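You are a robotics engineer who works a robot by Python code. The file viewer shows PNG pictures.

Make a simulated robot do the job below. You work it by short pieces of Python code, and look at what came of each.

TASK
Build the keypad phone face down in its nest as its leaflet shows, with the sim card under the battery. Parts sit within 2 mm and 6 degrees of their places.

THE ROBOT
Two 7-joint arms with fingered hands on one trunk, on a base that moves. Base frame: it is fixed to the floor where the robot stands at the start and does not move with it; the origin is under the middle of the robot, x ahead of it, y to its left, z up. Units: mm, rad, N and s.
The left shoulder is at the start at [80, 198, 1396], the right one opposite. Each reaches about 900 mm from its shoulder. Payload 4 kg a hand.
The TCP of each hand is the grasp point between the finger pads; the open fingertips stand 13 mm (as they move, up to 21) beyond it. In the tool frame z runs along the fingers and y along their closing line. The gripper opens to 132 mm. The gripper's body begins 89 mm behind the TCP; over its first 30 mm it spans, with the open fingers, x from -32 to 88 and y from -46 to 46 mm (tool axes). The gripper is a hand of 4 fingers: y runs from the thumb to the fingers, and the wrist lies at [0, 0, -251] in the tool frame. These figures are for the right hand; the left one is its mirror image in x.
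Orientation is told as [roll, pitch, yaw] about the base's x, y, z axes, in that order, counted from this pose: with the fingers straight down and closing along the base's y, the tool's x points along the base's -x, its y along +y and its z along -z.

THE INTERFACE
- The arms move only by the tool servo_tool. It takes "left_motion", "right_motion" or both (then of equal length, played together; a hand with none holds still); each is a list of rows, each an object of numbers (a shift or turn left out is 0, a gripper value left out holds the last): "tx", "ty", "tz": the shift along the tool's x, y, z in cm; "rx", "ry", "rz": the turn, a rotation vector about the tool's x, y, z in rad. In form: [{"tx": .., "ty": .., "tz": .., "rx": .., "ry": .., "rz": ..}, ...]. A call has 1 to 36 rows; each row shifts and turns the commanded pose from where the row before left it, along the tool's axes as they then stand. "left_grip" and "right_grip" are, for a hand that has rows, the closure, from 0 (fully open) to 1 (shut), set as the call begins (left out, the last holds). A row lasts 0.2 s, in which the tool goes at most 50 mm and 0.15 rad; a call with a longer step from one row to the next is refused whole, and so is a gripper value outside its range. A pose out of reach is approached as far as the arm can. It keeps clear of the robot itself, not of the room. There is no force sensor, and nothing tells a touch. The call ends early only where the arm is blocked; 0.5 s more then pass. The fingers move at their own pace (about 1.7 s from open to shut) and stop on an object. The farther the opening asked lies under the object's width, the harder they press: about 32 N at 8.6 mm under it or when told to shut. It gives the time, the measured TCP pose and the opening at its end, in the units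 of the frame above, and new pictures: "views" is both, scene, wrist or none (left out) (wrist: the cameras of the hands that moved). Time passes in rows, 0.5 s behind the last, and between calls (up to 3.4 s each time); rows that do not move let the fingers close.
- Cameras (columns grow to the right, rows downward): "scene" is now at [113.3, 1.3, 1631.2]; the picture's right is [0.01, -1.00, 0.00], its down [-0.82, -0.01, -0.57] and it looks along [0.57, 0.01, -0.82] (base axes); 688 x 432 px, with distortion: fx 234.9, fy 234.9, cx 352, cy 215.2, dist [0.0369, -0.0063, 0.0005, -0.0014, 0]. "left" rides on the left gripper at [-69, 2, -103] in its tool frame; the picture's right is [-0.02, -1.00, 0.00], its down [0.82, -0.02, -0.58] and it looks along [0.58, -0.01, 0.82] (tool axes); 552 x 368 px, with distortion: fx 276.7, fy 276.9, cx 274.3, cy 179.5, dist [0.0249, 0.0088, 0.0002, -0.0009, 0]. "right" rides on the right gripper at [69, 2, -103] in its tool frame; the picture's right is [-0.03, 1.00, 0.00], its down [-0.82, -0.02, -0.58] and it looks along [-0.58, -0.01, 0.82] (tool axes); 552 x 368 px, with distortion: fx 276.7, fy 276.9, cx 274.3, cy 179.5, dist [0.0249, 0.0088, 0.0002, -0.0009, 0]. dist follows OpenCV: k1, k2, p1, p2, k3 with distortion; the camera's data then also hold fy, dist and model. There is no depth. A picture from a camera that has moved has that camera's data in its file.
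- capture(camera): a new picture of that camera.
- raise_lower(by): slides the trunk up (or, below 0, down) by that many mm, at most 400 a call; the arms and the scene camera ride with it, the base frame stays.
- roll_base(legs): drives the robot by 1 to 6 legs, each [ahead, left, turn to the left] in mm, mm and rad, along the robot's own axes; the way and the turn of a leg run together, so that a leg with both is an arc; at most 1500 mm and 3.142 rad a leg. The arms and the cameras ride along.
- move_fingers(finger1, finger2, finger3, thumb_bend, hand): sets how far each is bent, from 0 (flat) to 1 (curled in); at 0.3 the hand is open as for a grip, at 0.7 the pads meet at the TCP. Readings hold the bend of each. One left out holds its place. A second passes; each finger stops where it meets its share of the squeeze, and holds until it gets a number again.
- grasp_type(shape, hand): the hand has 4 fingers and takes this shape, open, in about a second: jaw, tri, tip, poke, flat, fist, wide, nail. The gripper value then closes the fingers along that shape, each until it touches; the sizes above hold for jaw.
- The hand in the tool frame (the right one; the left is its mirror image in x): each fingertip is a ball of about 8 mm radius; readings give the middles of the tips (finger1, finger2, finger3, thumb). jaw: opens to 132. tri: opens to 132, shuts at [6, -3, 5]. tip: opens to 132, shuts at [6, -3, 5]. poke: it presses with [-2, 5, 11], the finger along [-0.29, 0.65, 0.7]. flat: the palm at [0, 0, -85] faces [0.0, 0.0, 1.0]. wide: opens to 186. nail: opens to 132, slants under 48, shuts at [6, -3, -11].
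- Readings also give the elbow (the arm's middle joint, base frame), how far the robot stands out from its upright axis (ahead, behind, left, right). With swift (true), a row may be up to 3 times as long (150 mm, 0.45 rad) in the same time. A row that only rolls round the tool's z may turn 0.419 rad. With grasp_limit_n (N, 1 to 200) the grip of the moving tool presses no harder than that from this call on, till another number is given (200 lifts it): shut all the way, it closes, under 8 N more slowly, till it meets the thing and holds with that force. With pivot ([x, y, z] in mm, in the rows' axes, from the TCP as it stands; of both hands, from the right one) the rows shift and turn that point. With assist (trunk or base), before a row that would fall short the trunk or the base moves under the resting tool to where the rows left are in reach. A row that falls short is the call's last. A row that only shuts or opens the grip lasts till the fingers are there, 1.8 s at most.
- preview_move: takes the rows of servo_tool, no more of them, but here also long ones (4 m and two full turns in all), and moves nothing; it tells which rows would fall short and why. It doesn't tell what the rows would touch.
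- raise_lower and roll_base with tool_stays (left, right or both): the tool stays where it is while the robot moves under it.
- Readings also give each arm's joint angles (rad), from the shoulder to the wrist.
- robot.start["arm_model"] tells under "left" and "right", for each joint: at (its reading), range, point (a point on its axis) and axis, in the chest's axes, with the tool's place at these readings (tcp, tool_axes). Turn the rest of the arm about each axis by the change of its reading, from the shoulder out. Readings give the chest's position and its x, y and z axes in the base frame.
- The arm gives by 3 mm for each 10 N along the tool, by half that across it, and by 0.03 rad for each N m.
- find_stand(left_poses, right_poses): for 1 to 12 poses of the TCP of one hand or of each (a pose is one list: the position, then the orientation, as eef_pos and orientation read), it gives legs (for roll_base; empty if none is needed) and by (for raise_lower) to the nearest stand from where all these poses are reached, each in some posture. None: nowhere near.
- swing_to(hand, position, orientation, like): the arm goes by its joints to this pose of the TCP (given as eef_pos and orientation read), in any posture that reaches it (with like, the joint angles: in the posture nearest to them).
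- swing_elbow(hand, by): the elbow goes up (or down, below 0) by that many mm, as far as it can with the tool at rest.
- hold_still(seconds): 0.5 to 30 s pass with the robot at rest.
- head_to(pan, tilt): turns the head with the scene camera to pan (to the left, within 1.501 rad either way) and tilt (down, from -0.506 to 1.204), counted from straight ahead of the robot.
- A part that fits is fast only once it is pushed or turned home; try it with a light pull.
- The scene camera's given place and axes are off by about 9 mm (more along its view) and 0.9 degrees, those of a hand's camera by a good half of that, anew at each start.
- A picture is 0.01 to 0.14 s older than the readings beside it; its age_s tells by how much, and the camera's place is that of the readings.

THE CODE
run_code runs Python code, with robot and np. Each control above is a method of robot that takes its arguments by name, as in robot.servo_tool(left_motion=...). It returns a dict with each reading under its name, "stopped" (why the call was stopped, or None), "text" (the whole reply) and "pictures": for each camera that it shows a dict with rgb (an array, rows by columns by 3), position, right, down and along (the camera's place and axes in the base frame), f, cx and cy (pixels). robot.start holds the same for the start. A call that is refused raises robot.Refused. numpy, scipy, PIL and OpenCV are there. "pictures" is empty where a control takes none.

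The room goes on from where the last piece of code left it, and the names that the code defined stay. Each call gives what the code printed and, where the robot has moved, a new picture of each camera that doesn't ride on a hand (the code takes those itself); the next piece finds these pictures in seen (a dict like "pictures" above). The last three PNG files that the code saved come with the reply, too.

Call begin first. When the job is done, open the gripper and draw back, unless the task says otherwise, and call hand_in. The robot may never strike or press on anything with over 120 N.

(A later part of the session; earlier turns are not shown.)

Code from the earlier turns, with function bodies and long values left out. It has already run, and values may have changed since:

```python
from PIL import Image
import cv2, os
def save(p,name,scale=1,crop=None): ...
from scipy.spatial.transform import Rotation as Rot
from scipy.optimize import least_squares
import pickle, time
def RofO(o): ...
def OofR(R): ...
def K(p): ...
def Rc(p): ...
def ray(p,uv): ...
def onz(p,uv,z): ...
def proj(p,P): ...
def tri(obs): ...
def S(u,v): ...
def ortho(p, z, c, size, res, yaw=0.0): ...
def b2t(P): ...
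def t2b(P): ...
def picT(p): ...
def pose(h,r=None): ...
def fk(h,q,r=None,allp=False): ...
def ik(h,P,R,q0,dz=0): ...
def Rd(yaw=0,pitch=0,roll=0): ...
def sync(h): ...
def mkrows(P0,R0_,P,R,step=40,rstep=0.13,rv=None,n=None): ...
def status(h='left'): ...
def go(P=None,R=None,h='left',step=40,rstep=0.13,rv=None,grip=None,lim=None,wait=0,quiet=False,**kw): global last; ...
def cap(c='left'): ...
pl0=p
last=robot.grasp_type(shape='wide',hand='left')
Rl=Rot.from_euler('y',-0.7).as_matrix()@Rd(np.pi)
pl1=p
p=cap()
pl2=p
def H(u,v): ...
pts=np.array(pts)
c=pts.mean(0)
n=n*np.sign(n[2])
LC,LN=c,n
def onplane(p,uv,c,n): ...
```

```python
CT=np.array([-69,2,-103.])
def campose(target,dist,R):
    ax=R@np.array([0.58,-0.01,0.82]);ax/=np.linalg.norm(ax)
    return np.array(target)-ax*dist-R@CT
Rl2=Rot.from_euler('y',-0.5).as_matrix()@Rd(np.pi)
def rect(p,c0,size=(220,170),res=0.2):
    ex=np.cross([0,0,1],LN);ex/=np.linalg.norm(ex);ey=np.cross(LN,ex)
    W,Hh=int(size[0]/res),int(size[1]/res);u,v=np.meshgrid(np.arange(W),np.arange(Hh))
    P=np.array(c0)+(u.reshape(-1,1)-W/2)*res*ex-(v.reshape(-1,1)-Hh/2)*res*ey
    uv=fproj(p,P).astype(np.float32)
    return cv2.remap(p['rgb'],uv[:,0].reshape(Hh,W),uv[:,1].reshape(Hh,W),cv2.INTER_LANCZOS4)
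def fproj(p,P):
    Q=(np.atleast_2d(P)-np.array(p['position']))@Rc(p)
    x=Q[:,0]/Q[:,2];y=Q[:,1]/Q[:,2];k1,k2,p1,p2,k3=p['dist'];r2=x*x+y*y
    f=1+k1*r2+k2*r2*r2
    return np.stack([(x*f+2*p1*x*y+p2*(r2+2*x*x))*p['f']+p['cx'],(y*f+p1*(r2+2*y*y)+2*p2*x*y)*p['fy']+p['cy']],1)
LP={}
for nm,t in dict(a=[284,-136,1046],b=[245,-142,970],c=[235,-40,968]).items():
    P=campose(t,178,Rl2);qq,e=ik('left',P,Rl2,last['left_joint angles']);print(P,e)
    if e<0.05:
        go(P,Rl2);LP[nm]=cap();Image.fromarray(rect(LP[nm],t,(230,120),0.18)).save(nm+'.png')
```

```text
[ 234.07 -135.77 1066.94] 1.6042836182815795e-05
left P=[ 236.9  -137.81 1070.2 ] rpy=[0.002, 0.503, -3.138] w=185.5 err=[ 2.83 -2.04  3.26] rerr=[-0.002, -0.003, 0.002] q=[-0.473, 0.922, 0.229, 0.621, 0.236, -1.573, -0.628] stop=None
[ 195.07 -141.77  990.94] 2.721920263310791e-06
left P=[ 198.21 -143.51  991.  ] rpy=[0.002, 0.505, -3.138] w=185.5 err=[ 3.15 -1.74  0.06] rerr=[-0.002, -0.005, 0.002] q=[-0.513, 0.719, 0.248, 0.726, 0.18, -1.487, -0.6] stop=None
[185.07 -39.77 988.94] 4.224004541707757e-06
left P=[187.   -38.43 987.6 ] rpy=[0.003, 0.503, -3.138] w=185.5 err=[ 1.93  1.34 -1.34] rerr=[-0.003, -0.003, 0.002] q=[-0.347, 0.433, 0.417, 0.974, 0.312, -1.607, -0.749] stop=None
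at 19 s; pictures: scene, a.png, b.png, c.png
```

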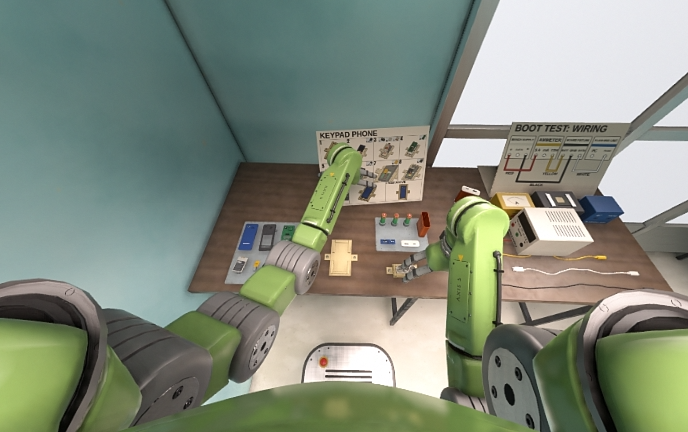

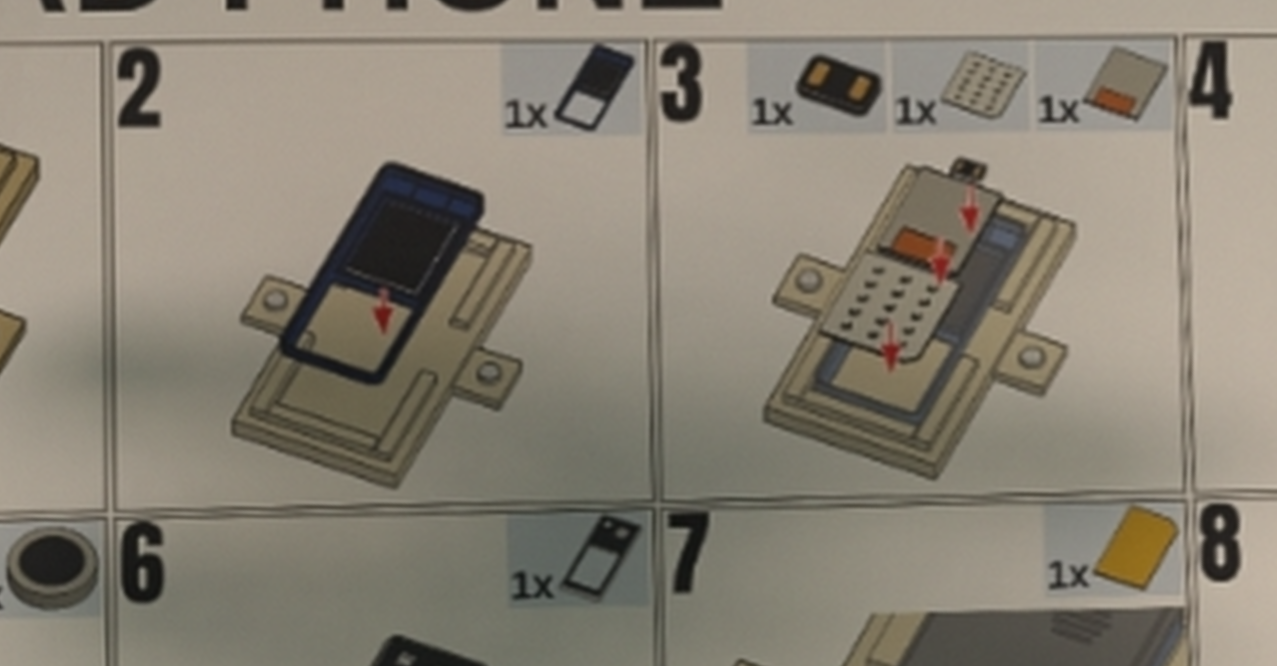

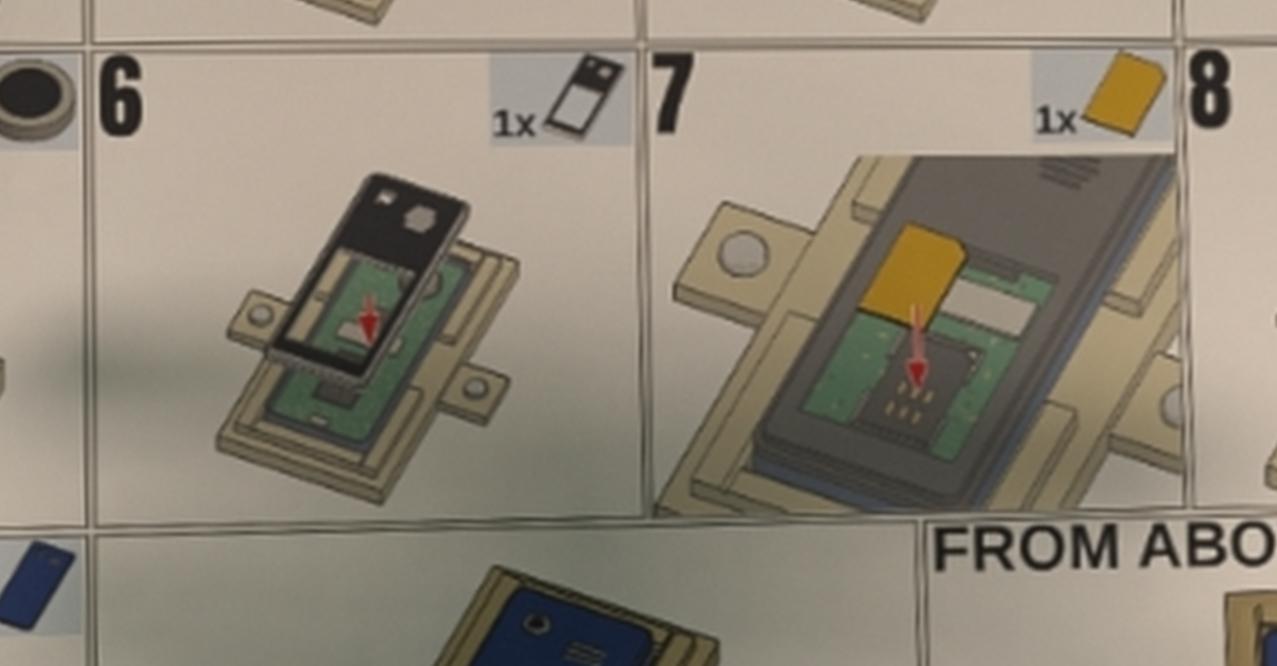

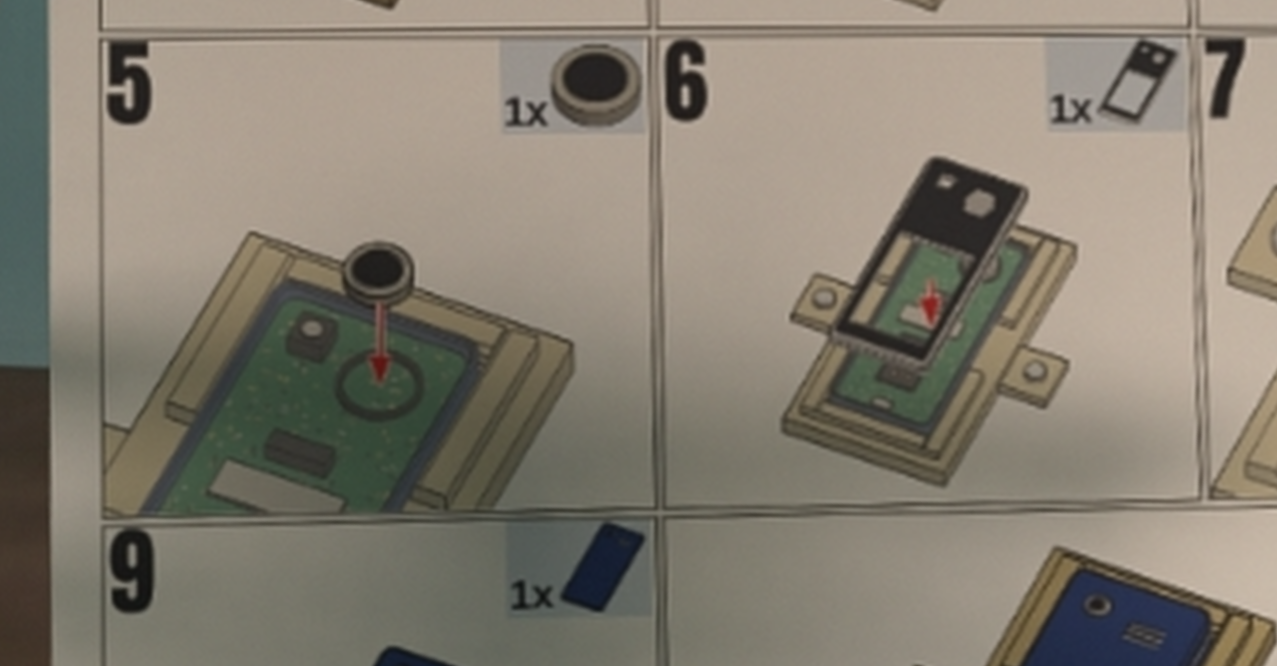

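```python
Rl3=Rot.from_euler('z',-0.2).as_matrix()@Rot.from_euler('y',-0.65).as_matrix()@Rd(np.pi)
P=campose([270,-270,1000],225,Rl3);qq,e=ik('left',P,Rl3,last['left_joint angles']);print(P,e,qq)
print([(P+Rl3@np.array(t)-LC)@LN for t in last['left_fingertips']])
if e<0.05:
    go([150,-120,1020],Rl3);go(P,Rl3);LP['d']=cap();Image.fromarray(rect(LP['d'],[264,-250,985],(200,230),0.2)).save('a.png')
go([120,-80,1010],Rl2)
t=[196,-50,897];P=campose(t,200,Rl2);print(P)
go(P,Rl2);LP['e']=cap();Image.fromarray(rect(LP['e'],t,(250,120),0.2)).save('b.png')
```

```text
[ 174.56 -250.9  1027.36] 6.652679260076271e-06 [-0.67  0.74  0.24  0.75  0.08 -1.36 -0.68]
[np.float64(139.57177347279654), np.float64(125.6048920338484), np.float64(75.6341125572786), np.float64(90.09290801087327)]
left P=[ 148.84 -120.05 1018.8 ] rpy=[-0.007, 0.651, 2.945] w=185.5 err=[-1.16 -0.05 -1.2 ] rerr=[0.005, -0.002, 0.008] q=[-0.492, 0.274, 0.489, 1.182, 0.278, -1.571, -0.826] stop=None
left P=[ 173.92 -248.13 1025.5 ] rpy=[0.002, 0.647, 2.945] w=185.5 err=[-0.65  2.77 -1.86] rerr=[-0.001, 0.003, 0.002] q=[-0.668, 0.702, 0.286, 0.761, 0.094, -1.381, -0.677] stop=None
left P=[ 118.66  -80.11 1009.3 ] rpy=[0.001, 0.504, -3.139] w=185.5 err=[-1.34 -0.11 -0.7 ] rerr=[-0.001, -0.004, 0.002] q=[-0.478, 0.218, 0.595, 1.162, 0.356, -1.838, -0.553] stop=None
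[126.31 -49.99 927.61]
left P=[127.12 -50.04 927.1 ] rpy=[-0.001, 0.503, -3.14] w=185.5 err=[ 0.81 -0.05 -0.51] rerr=[0.001, -0.003, 0.002] q=[-0.415, 0.201, 0.463, 1.11, 0.255, -1.56, -0.691] stop=None
at 25 s; pictures: scene, a.png, b.png
```

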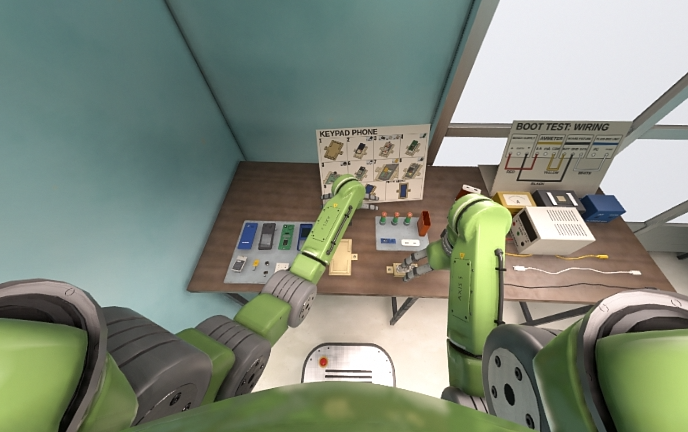

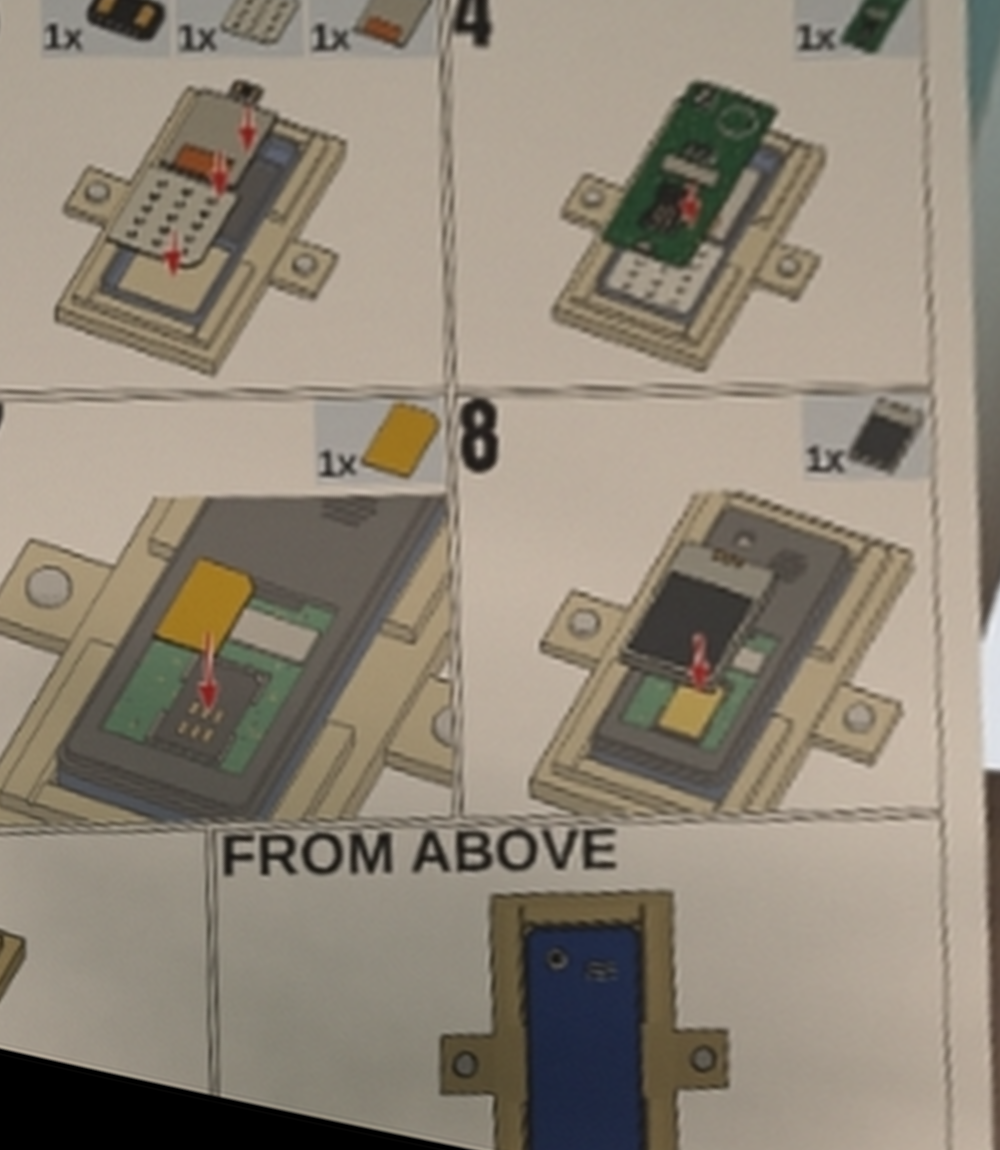

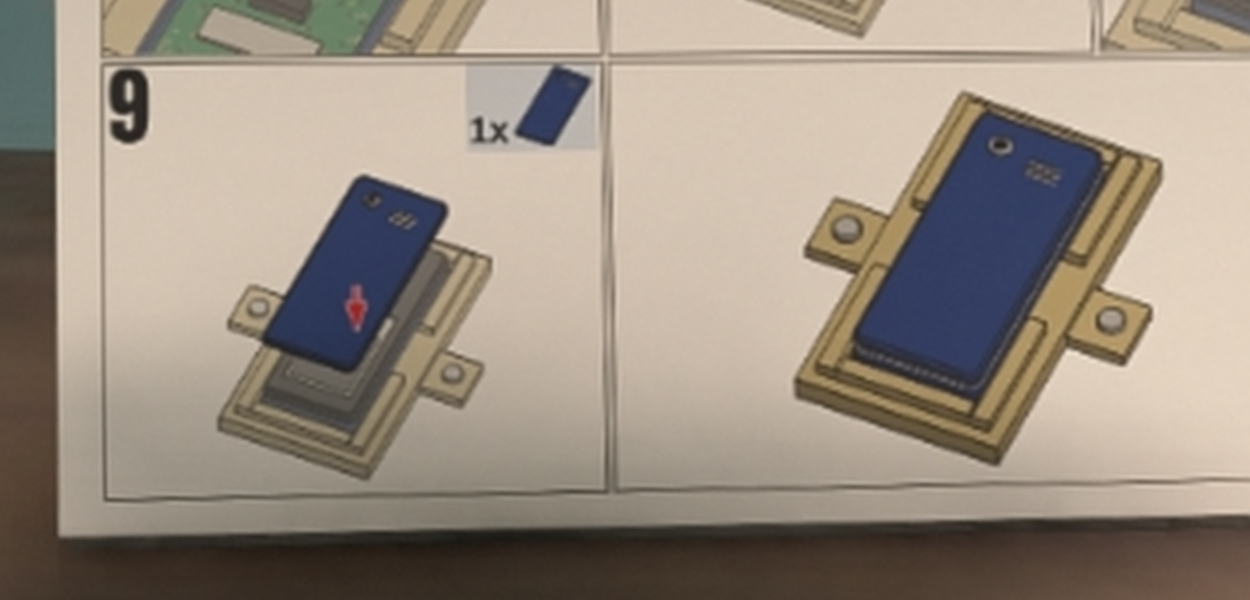

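```python
go([20,60,1020],Rd(np.pi))
go([-20,100,1020],rv=[0,0,np.pi])
def Rview(yaw=0,tilt=0.615): return Rot.from_euler('z',yaw).as_matrix()@Rot.from_euler('y',-tilt).as_matrix()@Rd(0)
SV=[]
Rv=Rview()
for nm,t,d in [('a',[-60,0,856],190),('b',[-40,220,856],300)]:
    P=campose(t,d,Rv);qq,e=ik('left',P,Rv,last['left_joint angles']);print(P,e,qq)
    go(P,Rv);p=cap();SV.append(p);save(p,nm+'.png',2)
```

```text
left P=[  19.73   59.42 1018.1 ] rpy=[-0.002, 0.002, -3.139] w=185.5 err=[-0.27 -0.58 -1.9 ] rerr=[0.002, -0.002, 0.002] q=[-0.176, -0.017, 1.072, 0.944, 1.107, -2.653, -0.288] stop=None
left P=[ -20.54  100.31 1019.3 ] rpy=[-0.002, -0.001, 0.005] w=185.5 err=[-0.54  0.31 -0.7 ] rerr=[-0.002, -0.001, 0.005] q=[-0.094, -0.379, 1.593, 0.667, 0.915, -2.403, 2.58] stop=None
[-56.81  -0.11 922.05] 1.6774143663569436e-05 [-0.55 -0.88  1.2   1.32  0.04 -1.33  2.56]
left P=[-57.35   3.34 918.4 ] rpy=[0.003, -0.619, 0.005] w=185.5 err=[-0.54  3.45 -3.65] rerr=[0.002, -0.004, 0.007] q=[-0.545, -0.824, 1.103, 1.396, 0.045, -1.358, 2.555] stop=None
[ -36.74  220.99 1032.05] 1.4116881495552807e-05 [ 0.32 -0.88  1.28  1.59  0.7  -1.68  1.78]
STOPPED stopped in row 6 (left hand): the arm was blocked (arm near the robot's body); the commanded pose is now the measured one
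clock: 36.0
left_eef_pos: [645.3, 17.3, 987.1]
left_orientation: [-0.008, -0.618, -0.285]
left_width: 185.5
left_shape: wide
left_bend: [0.02, 0.02, 0.02, 0.0]
left_fingertips: [[-18.2, 102.0, -13.2], [18.2, 102.5, -12.9], [17.9, -101.9, -12.6], [-17.7, -100.6, -13.3]]
left_joint angles: [0.007, -0.768, 0.899, 1.827, 0.485, -1.599, 2.037]
left_elbow: [219.9, 142.6, 1111.4]
right_eef_pos: [389.2, -343.0, 1057.9]
right_orientation: [0.001, 0.0, -0.285]
right_width: 131.9
right_shape: jaw
right_bend: [0.3, 0.3, 0.3, 0.3]
right_fingertips: [[17.6, 74.2, 5.1], [-18.1, 74.0, 5.0], [-17.9, -73.9, 5.0
left P=[-46.62 139.81 987.1 ] rpy=[-0.008, -0.618, 0.005] w=185.5 err=[ -9.88 -81.18 -44.95] rerr=[-0.007, -0.003, 0.0] q=[0.007, -0.768, 0.899, 1.827, 0.485, -1.599, 2.037] stop=stopped in row 6 (left hand): the arm was blocked (arm near the robot's body); the commanded pose is now the measured one
at 36 s; pictures: scene, a.png, b.png
```

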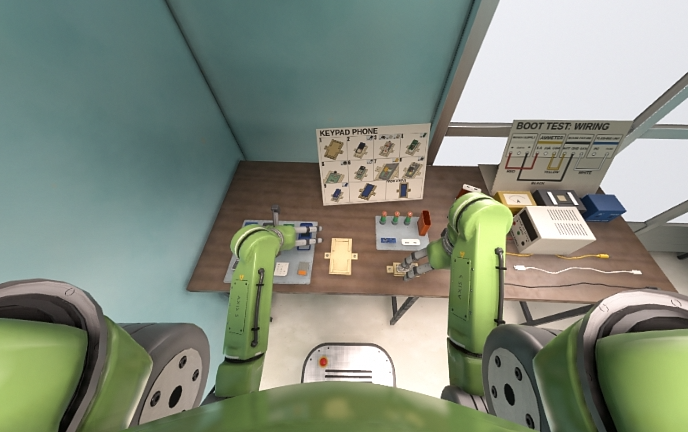

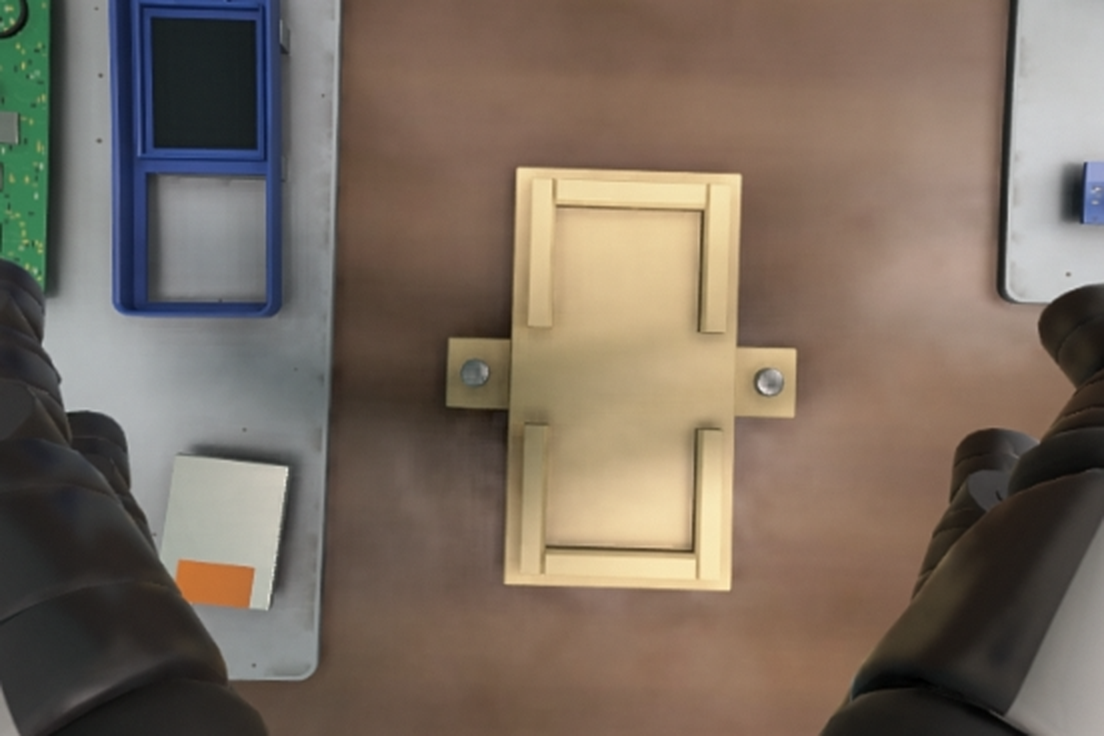

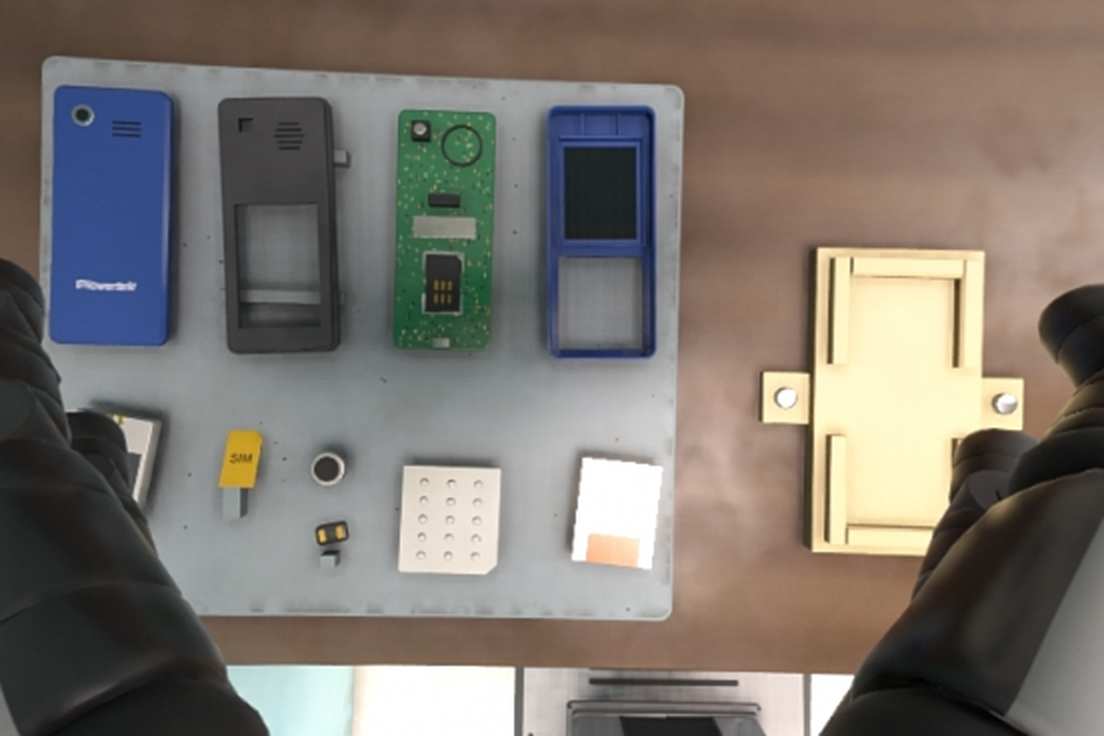

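```python
def look(t,d,yaw=0,tilt=0.0,name=None,rv=None,sc=2):
    Rv=Rview(yaw,tilt);P=campose(t,d,Rv)
    qq,e=ik('left',P,Rv,last['left_joint angles'])
    if e>0.05: print('ik?',e)
    go(P,Rv,wait=1);p=cap();SV.append(p)
    if name: save(p,name+'.png',sc)
    return p
look([-95,230,860],180,0,0.25,'a')
look([-95,290,860],180,0,0.1,'b')
look([-95,130,860],180,0,0.25,'c')
```

```text
left P=[-70.81 228.18 910.2 ] rpy=[-0.001, -0.249, 0.001] w=185.5 err=[ 1.22 -1.61 -1.03] rerr=[-0.001, 0.001, 0.001] q=[0.291, -0.546, 0.916, 1.477, 0.714, -1.962, 1.927] stop=None
left P=[-62.78 289.75 906.9 ] rpy=[-0.0, -0.102, -0.002] w=185.5 err=[ 1.85 -0.04 -0.32] rerr=[-0.0, -0.002, -0.002] q=[0.41, -0.34, 0.941, 1.22, 0.784, -2.143, 1.902] stop=None
left P=[-70.89 127.03 910.1 ] rpy=[-0.002, -0.249, 0.003] w=185.5 err=[ 1.13 -2.76 -1.13] rerr=[-0.002, 0.001, 0.003] q=[-0.037, -0.613, 0.948, 1.503, 0.621, -1.936, 2.232] stop=None
at 41 s; pictures: scene, a.png, b.png, c.png
```

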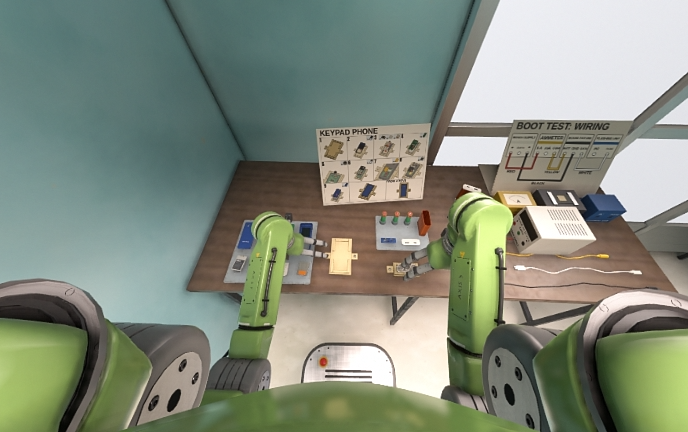

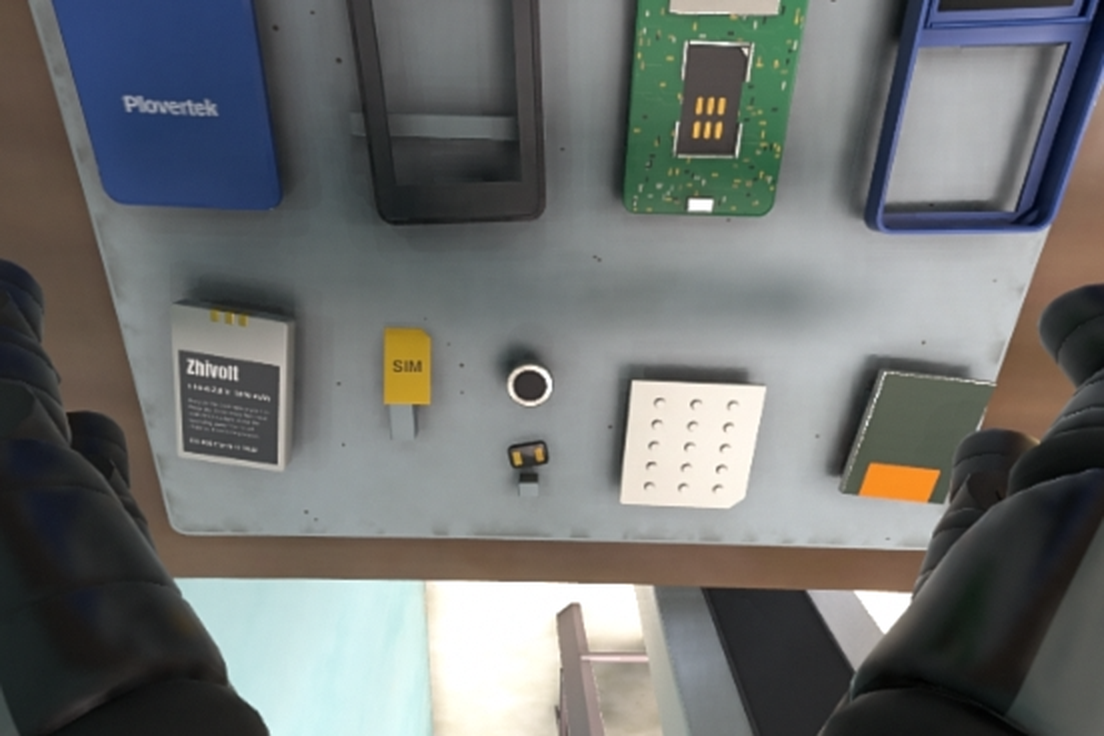

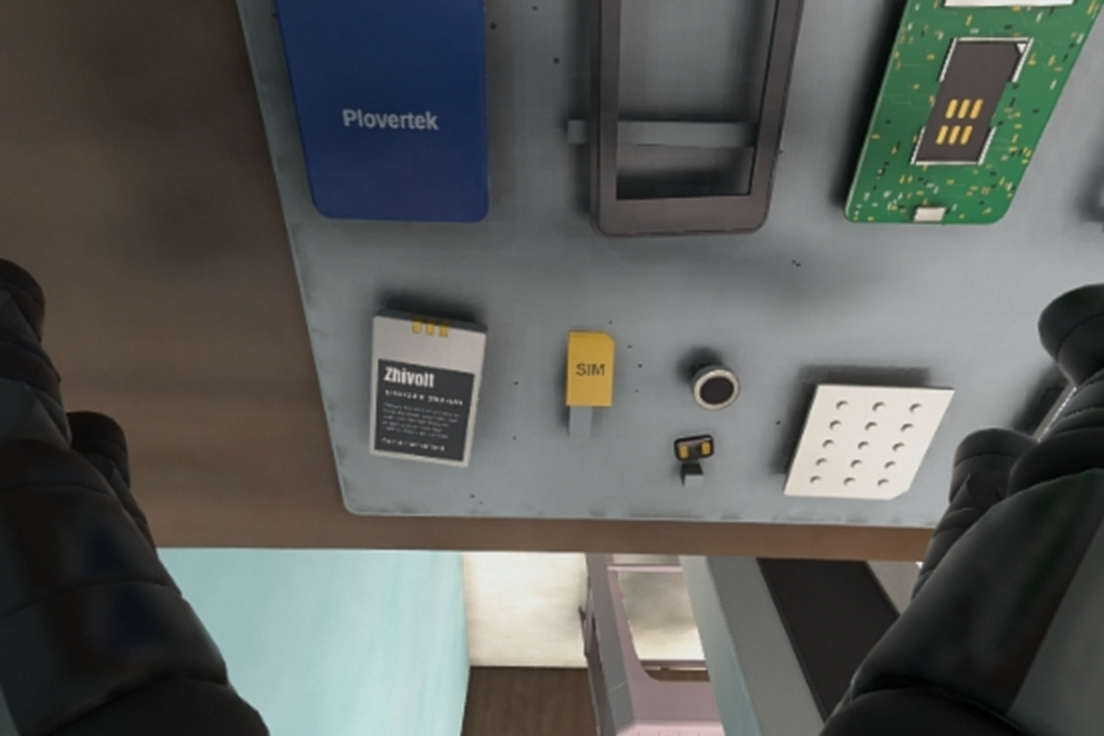

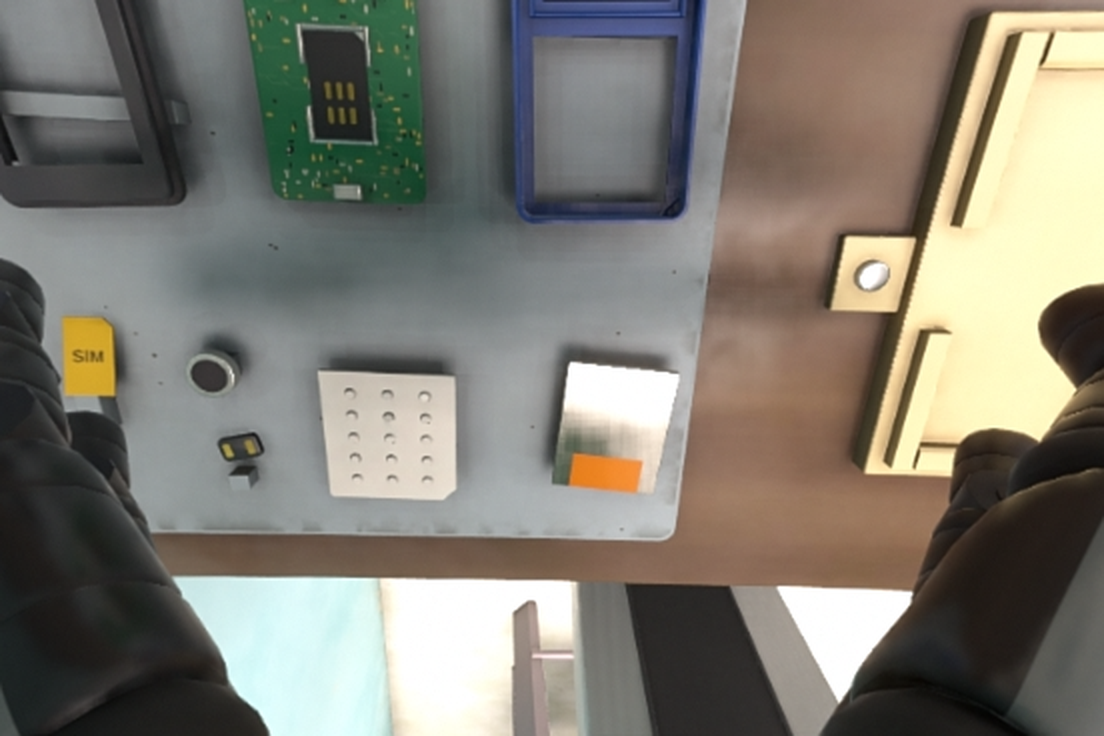

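```python
look([20,140,860],190,0,0.3)
look([20,270,860],190,0,0.3)
look([-20,220,860],200,-0.8,0.0)
look([-95,250,860],170,-1.57,0.0,'a')
look([20,200,860],180,-1.57,0.2)
look([-30,80,860],190,-1.57,0.0)
look([-30,200,860],200,-2.4,0.0)
look([-95,250,860],170,-3.14,0.0,'b')
look([10,250,860],180,-3.14,0.0)
look([10,130,860],180,-3.14,0.0)
look([-60,0,860],190,-3.14,0.0)
look([-30,150,860],200,-3.9,0.0)
look([-95,250,860],170,-4.71,0.0,'c')
look([10,200,860],180,-4.71,0.0)
look([-60,0,860],190,-4.71,0.0)
```

```text
left P=[ 48.02 140.18 922.6 ] rpy=[-0.001, -0.298, 0.001] w=185.5 err=[4.52 0.29 0.78] rerr=[-0.001, 0.002, 0.001] q=[0.002, -0.208, 0.878, 1.161, 0.592, -1.855, 2.155] stop=None
left P=[ 44.31 271.51 922.2 ] rpy=[-0.001, -0.3, 0.001] w=185.5 err=[0.82 1.62 0.38] rerr=[-0.001, -0.0, 0.001] q=[0.318, -0.113, 0.808, 1.136, 0.693, -1.874, 1.859] stop=None
left P=[ 14.58 185.1  920.7 ] rpy=[0.002, 0.001, -0.8] w=185.5 err=[ 2.2  -1.55  0.42] rerr=[0.002, -0.001, -0.0] q=[0.103, -0.049, 0.866, 0.99, 0.819, -2.267, 1.482] stop=None
left P=[-94.7  220.11 895.4 ] rpy=[-0.0, 0.001, -1.569] w=185.5 err=[ 0.59 -0.72 -0.38] rerr=[0.001, 0.0, 0.001] q=[0.237, -0.372, 0.796, 1.419, 0.866, -2.339, 0.627] stop=None
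left P=[ 22.06 172.62 909.9 ] rpy=[-0.0, -0.199, -1.57] w=185.5 err=[ 2.25 -1.87 -0.11] rerr=[0.001, 0.0, -0.0] q=[0.18, 0.044, 0.735, 0.995, 1.019, -2.267, 0.677] stop=None
left P=[-26.32  36.08 911.3 ] rpy=[0.002, 0.002, -1.566] w=185.5 err=[ 3.76 -3.21 -0.81] rerr=[0.002, -0.002, 0.004] q=[-0.255, -0.148, 0.84, 1.136, 0.84, -2.304, 1.096] stop=None
left P=[-63.96 165.73 920.6 ] rpy=[0.0, -0.004, -2.402] w=185.5 err=[ 0.32 -2.88  0.32] rerr=[-0.003, 0.003, -0.002] q=[0.073, -0.262, 0.756, 1.435, 0.988, -2.501, 0.079] stop=None
left P=[-124.78  248.18  895.9 ] rpy=[-0.005, 0.005, 3.141] w=185.5 err=[-0.61 -2.08  0.12] rerr=[0.005, -0.005, -0.002] q=[0.344, -0.309, 0.55, 1.676, 0.955, -2.463, -0.965] stop=None
left P=[-26.91 249.63 906.9 ] rpy=[-0.005, 0.005, 3.141] w=185.5 err=[-1.97 -0.52  2.95] rerr=[0.005, -0.005, -0.002] q=[0.264, 0.005, 0.517, 1.367, 0.913, -2.407, -0.925] stop=None
left P=[-28.78 125.82 906.2 ] rpy=[-0.005, 0.005, 3.141] w=185.5 err=[-3.84 -4.33  2.25] rerr=[0.005, -0.005, -0.002] q=[-0.035, -0.066, 0.552, 1.415, 0.929, -2.431, -0.609] stop=None
left P=[-99.14  -1.41 918.3 ] rpy=[-0.001, 0.0, -3.139] w=185.5 err=[ 1.58 -1.45  6.19] rerr=[0.001, 0.0, 0.001] q=[-0.405, -0.281, 0.735, 1.47, 0.976, -2.491, -0.192] stop=None
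left P=[-62.16 179.63 924.2 ] rpy=[0.004, 0.004, 2.382] w=185.5 err=[ 1.58 -2.35  3.92] rerr=[-0.006, -0.0, -0.001] q=[0.113, -0.129, 0.515, 1.6, 1.096, -2.632, -1.358] stop=None
left P=[-93.17 276.19 896.  ] rpy=[-0.005, 0.0, 1.569] w=185.5 err=[ 1.59 -2.97  0.22] rerr=[0.0, -0.005, -0.004] q=[0.387, -0.04, 0.262, 1.724, 1.009, -2.529, -2.527] stop=None
left P=[  7.39 228.77 905.5 ] rpy=[-0.002, -0.001, 1.572] w=185.5 err=[-2.73 -6.17  1.55] rerr=[0.001, -0.002, -0.001] q=[0.197, 0.229, 0.227, 1.436, 0.923, -2.423, -2.417] stop=None
left P=[-62.61  37.04 911.6 ] rpy=[-0.002, -0.003, 1.574] w=185.5 err=[-2.62 -3.67 -0.51] rerr=[0.003, -0.002, 0.001] q=[-0.276, -0.017, 0.34, 1.646, 1.044, -2.581, -1.82] stop=None
at 65 s; pictures: scene, a.png, b.png, c.png
```

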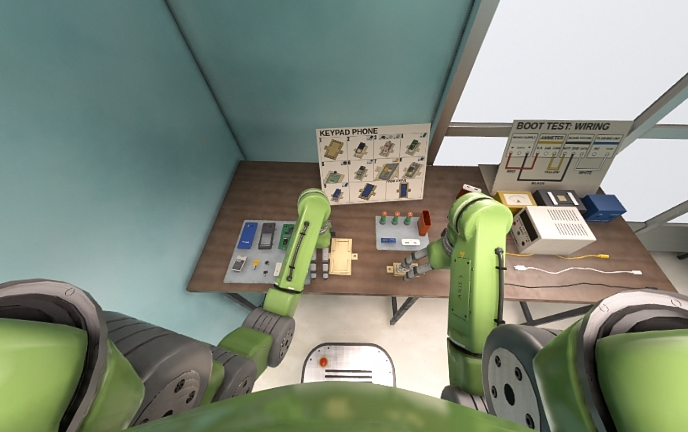

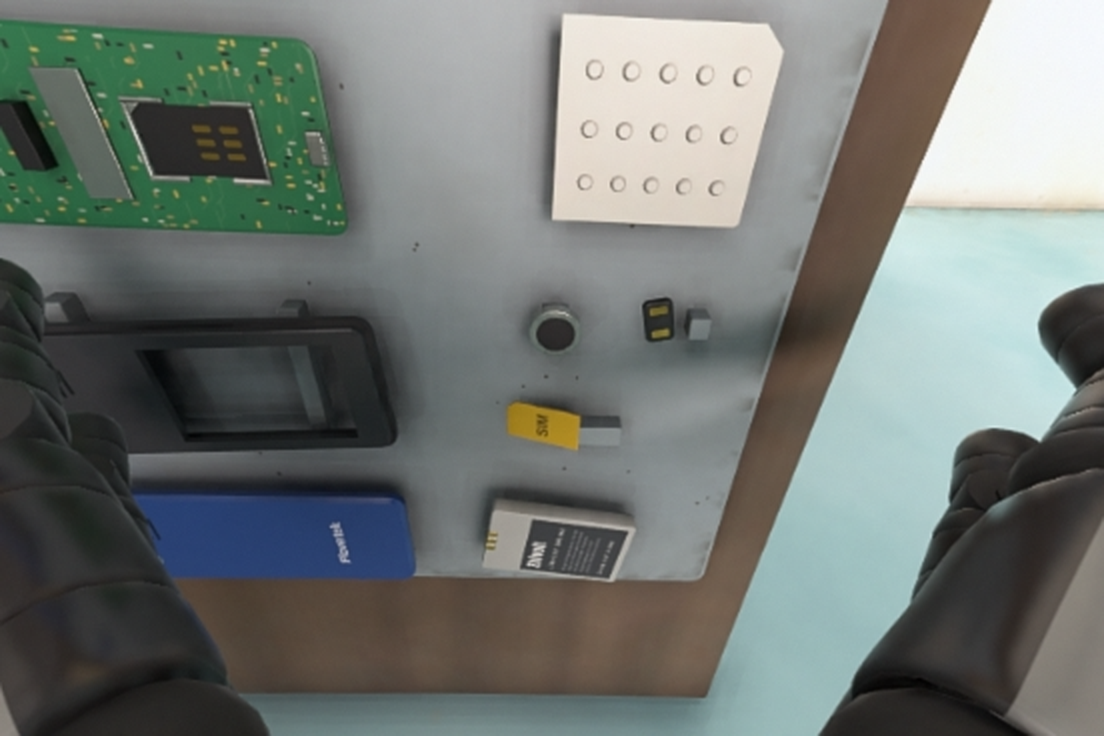

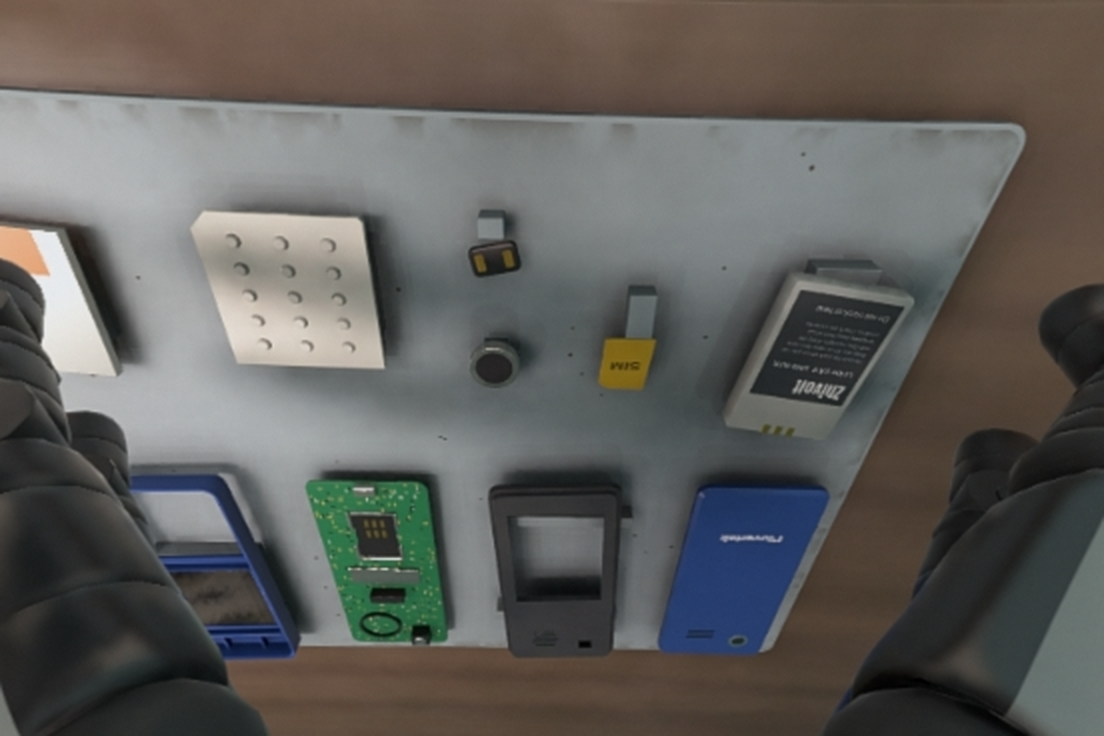

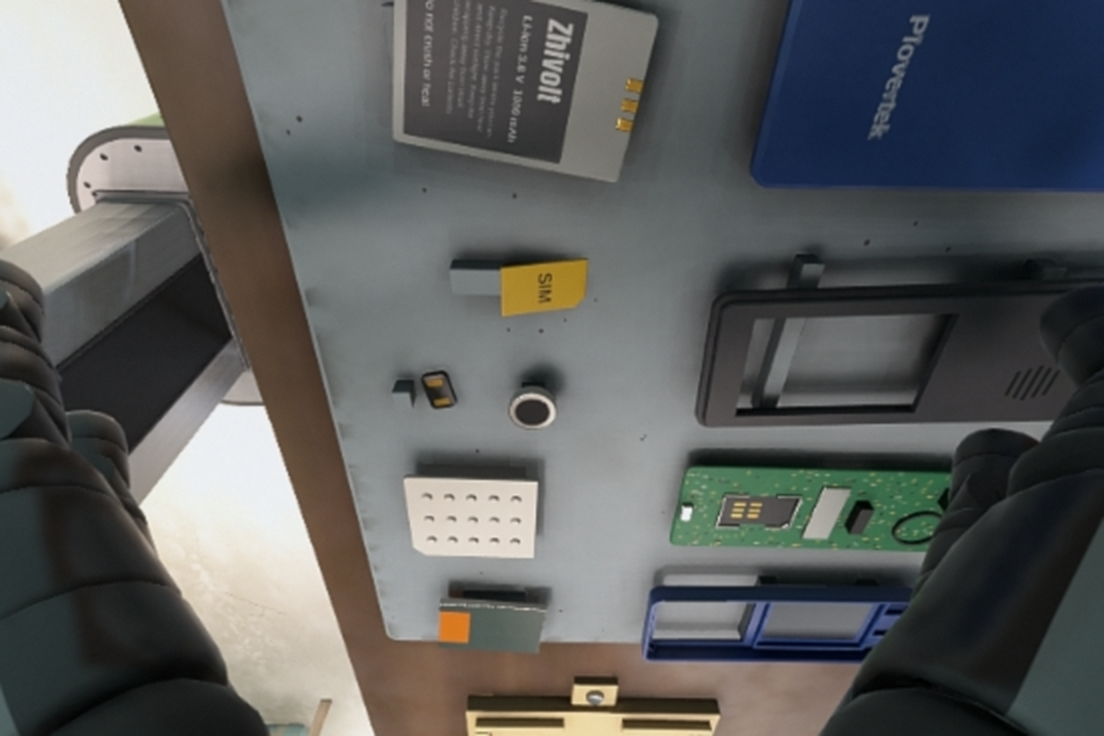

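```python
go([-40,100,960])
pickle.dump(dict(SV=SV,LP=LP,pl0=pl0),open('sv.pkl','wb'))
def ogrid(z,c,size,res,yaw=0.):
    W,Hh=int(round(size[0]/res)),int(round(size[1]/res));u,v=np.meshgrid(np.arange(W),np.arange(Hh))
    a=-(v-Hh/2)*res;b=-(u-W/2)*res
    return np.stack([c[0]+a*np.cos(yaw)-b*np.sin(yaw),c[1]+a*np.sin(yaw)+b*np.cos(yaw),np.full(a.shape,float(z))],-1)
def ortho(p,z,c,size,res,yaw=0.,mask=None):
    G=ogrid(z,c,size,res,yaw);uv=fproj(p,G.reshape(-1,3)).astype(np.float32).reshape(G.shape[0],G.shape[1],2)
    Q=(G-p['position'])@Rc(p); uv[(Q[...,2]<10)|((Q[...,0]**2+Q[...,1]**2)>2.5*Q[...,2]**2)]=-50
    if mask is not None: return cv2.remap(mask,uv[...,0],uv[...,1],cv2.INTER_NEAREST)
    return cv2.remap(p['rgb'],uv[...,0],uv[...,1],cv2.INTER_CUBIC)
M=np.full((368,552),255,np.uint8)
cv2.fillPoly(M,[np.array([(0,120),(30,135),(45,200),(70,205),(90,280),(145,367),(0,367)]),np.array([(551,135),(510,150),(500,205),(468,212),(450,280),(400,367),(551,367)])],0)
M[:4]=0;M[-4:]=0;M[:,:4]=0;M[:,-4:]=0
sift=cv2.SIFT_create(contrastThreshold=0.015)
OC,OS,OR=(-30,150),(460,260),0.3
G=ogrid(862,OC,OS,OR)
F=[]
for p in SV:
    o=ortho(p,862,OC,OS,OR);m=cv2.erode(ortho(p,862,OC,OS,OR,mask=M),np.ones((15,15),np.uint8))
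    m[np.linalg.norm(G-p['position'],axis=2)>290]=0
    g=cv2.cvtColor(o,cv2.COLOR_RGB2GRAY)
    kp=sift.detect(g,m);seen_=set();k2=[]
    for k in kp:
        if k.pt in seen_ or k.size>22: continue
        seen_.add(k.pt);k.angle=0;k2.append(k)
    kp,de=sift.compute(g,k2)
    xy=np.array([k.pt for k in kp])-0.25
    P=np.stack([OC[0]-(xy[:,1]-G.shape[0]/2)*OR,OC[1]-(xy[:,0]-G.shape[1]/2)*OR,np.full(len(xy),862.)],1)
    F.append((P,fproj(p,P),de))
print([len(f[0]) for f in F])
pairs=[]
for i in range(len(SV)):
    for j in range(i):
        D=np.linalg.norm(F[i][2][:,None]-F[j][2][None],axis=2);S_=np.linalg.norm(F[i][0][:,None]-F[j][0][None],axis=2)
        D[S_>22]=600
        for a in range(len(D)):
            o=np.argsort(D[a])[:2];b=o[0]
            if D[a,b]<220 and D[a,b]<0.7*D[a,o[1]] and D[:,b].argmin()==a: pairs.append((i,a,j,b))
print(len(pairs))
```

```text
left P=[-40.11  96.98 957.8 ] rpy=[-0.0, 0.002, 1.573] w=185.5 err=[-0.11 -3.02 -2.2 ] rerr=[-0.002, -0.0, -0.0] q=[-0.108, -0.051, 0.538, 1.553, 1.222, -2.78, -1.813] stop=None
[307, 681, 921, 791, 605, 810, 950, 1064, 740, 824, 448, 939, 732, 702, 585, 247, 984, 787, 830, 209]
9554
at 66 s; pictures: scene
```

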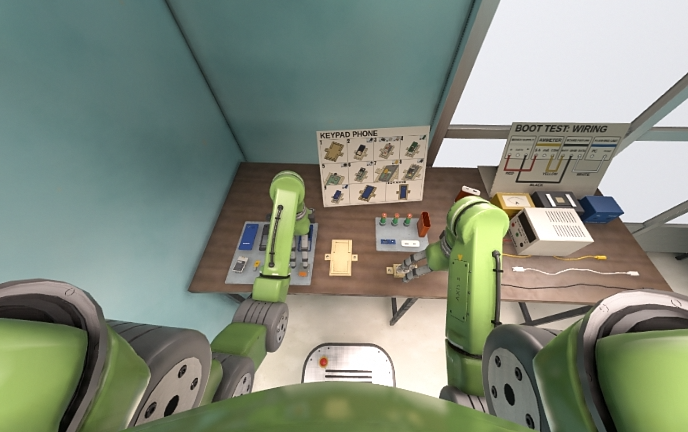

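```python
for p in SV[:6]:
    P,R=p['tcp'];print(R.T@(p['position']-P),Rot.from_matrix(R.T@Rc(p)).as_rotvec()*100,p['age_s'])
def und(p,uv): 
    x=cv2.undistortPoints(np.array(uv,float).reshape(-1,1,2),K(p),np.array(p['dist'],float))[:,0];return np.c_[x,np.ones(len(x))]
UN=[und(p,f[1]) for p,f in zip(SV,F)]
PA=np.array(pairs);xa=np.array([UN[i][a] for i,a,j,b in pairs]);xb=np.array([UN[j][b] for i,a,j,b in pairs])
RC=np.array([Rc(p) for p in SV]);PC=np.array([p['position'] for p in SV]);N=len(SV)
def cams(x):
    Rm=Rot.from_rotvec(x[3:6]/1000).as_matrix();n=x[6:6+6*N].reshape(N,6)
    R=Rot.from_rotvec(n[:,3:]/1000).as_matrix()@RC@Rm
    return R,PC+RC@x[:3]+n[:,:3]
def pr_res(x):
    R,P=cams(x);da=np.einsum('nij,nj->ni',R[PA[:,0]],xa);db=np.einsum('nij,nj->ni',R[PA[:,2]],xb)
    n=np.cross(da,db);n/=np.linalg.norm(n,axis=1)[:,None]
    return np.einsum('ni,ni->n',n,P[PA[:,0]]-P[PA[:,2]])
x=np.zeros(6+6*N)
s=least_squares(lambda y:pr_res(np.r_[y,np.zeros(6*N)]),np.zeros(6),loss='cauchy',f_scale=1.0);print(s.x,np.median(abs(s.fun)))
x[:6]=s.x
def ff(x):
    e=pr_res(x)/0.25;e=np.sign(e)*np.sqrt(np.log1p(e*e))*0.5
    return np.r_[e,x[:3]/5,x[3:6]/10,(x[6:].reshape(N,6)/[.4,.4,.4,1.5,1.5,1.5]).ravel()]
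s=least_squares(ff,x,max_nfev=30);x=s.x;print(x[:6],np.median(abs(pr_res(x))));print(x[6:].reshape(N,6))
```

```text
[ -70.07    1.72 -103.55] [ -47.18   49.12 -153.85] 0.042
[ -68.98    1.49 -103.61] [ -47.92   48.99 -153.94] 0.025
[ -69.87    1.91 -104.92] [ -47.91   48.7  -154.21] 0.032
[ -69.56    0.31 -103.15] [ -47.94   49.05 -154.14] 0.05
[ -69.56    2.3  -104.38] [ -47.87   49.1  -154.01] 0.041
[ -67.59    1.28 -103.83] [ -47.72   49.09 -154.08] 0.046
[ 0.67 -1.62 -0.67  3.81 -2.11  3.05] 0.43188607267717405
[ 1.24 -0.69 -1.25  6.77 -4.28  0.93] 0.09401781854345082
[[-0.35  0.02  0.47  1.01  0.38  1.58]
 [ 0.21 -0.48  0.39 -1.04 -0.78  0.52]
 [ 0.53 -0.12 -0.6  -1.15 -1.04 -1.66]
 [ 0.06  0.18  0.13  0.13  0.04 -1.06]
 [ 0.1   0.31  0.06  0.73 -0.81  0.03]
 [ 0.13 -0.11  0.44 -0.08  0.14  0.53]
 [-0.88  0.55 -0.69  1.56  0.48  0.18]
 [ 0.18  0.14 -0.23  0.84 -0.76 -1.27]
 [ 0.14  0.14 -0.31 -0.4  -0.49  0.33]
 [ 0.23 -0.11 -0.69  0.3   0.79 -0.09]
 [-0.74 -0.33 -0.19 -0.59  1.42  1.67]
 [-0.    0.36 -0.2  -0.44 -0.38  0.26]
 [ 0.3  -0.58  0.39 -0.61 -0.32 -0.46]
 [-0.35  0.13  0.29  1.02  0.3   0.19]
 [-0.15 -0.38  0.07  0.03 -0.65  0.17]
 [-0.15  0.27  0.05  0.57  0.56  0.64]
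 [ 0.63 -0.05 -0.14 -1.47  0.02  0.13]
 [-0.15 -0.23  0.75 -1.39 -0.75 -0.47]
 [-0.    0.02 -0.21  0.19 -0.45 -1.05]
 [ 0.25  0.27  0.22  0.23 -0.8   0.3 ]]
at 66 s; pictures: none, as the robot has not moved
```

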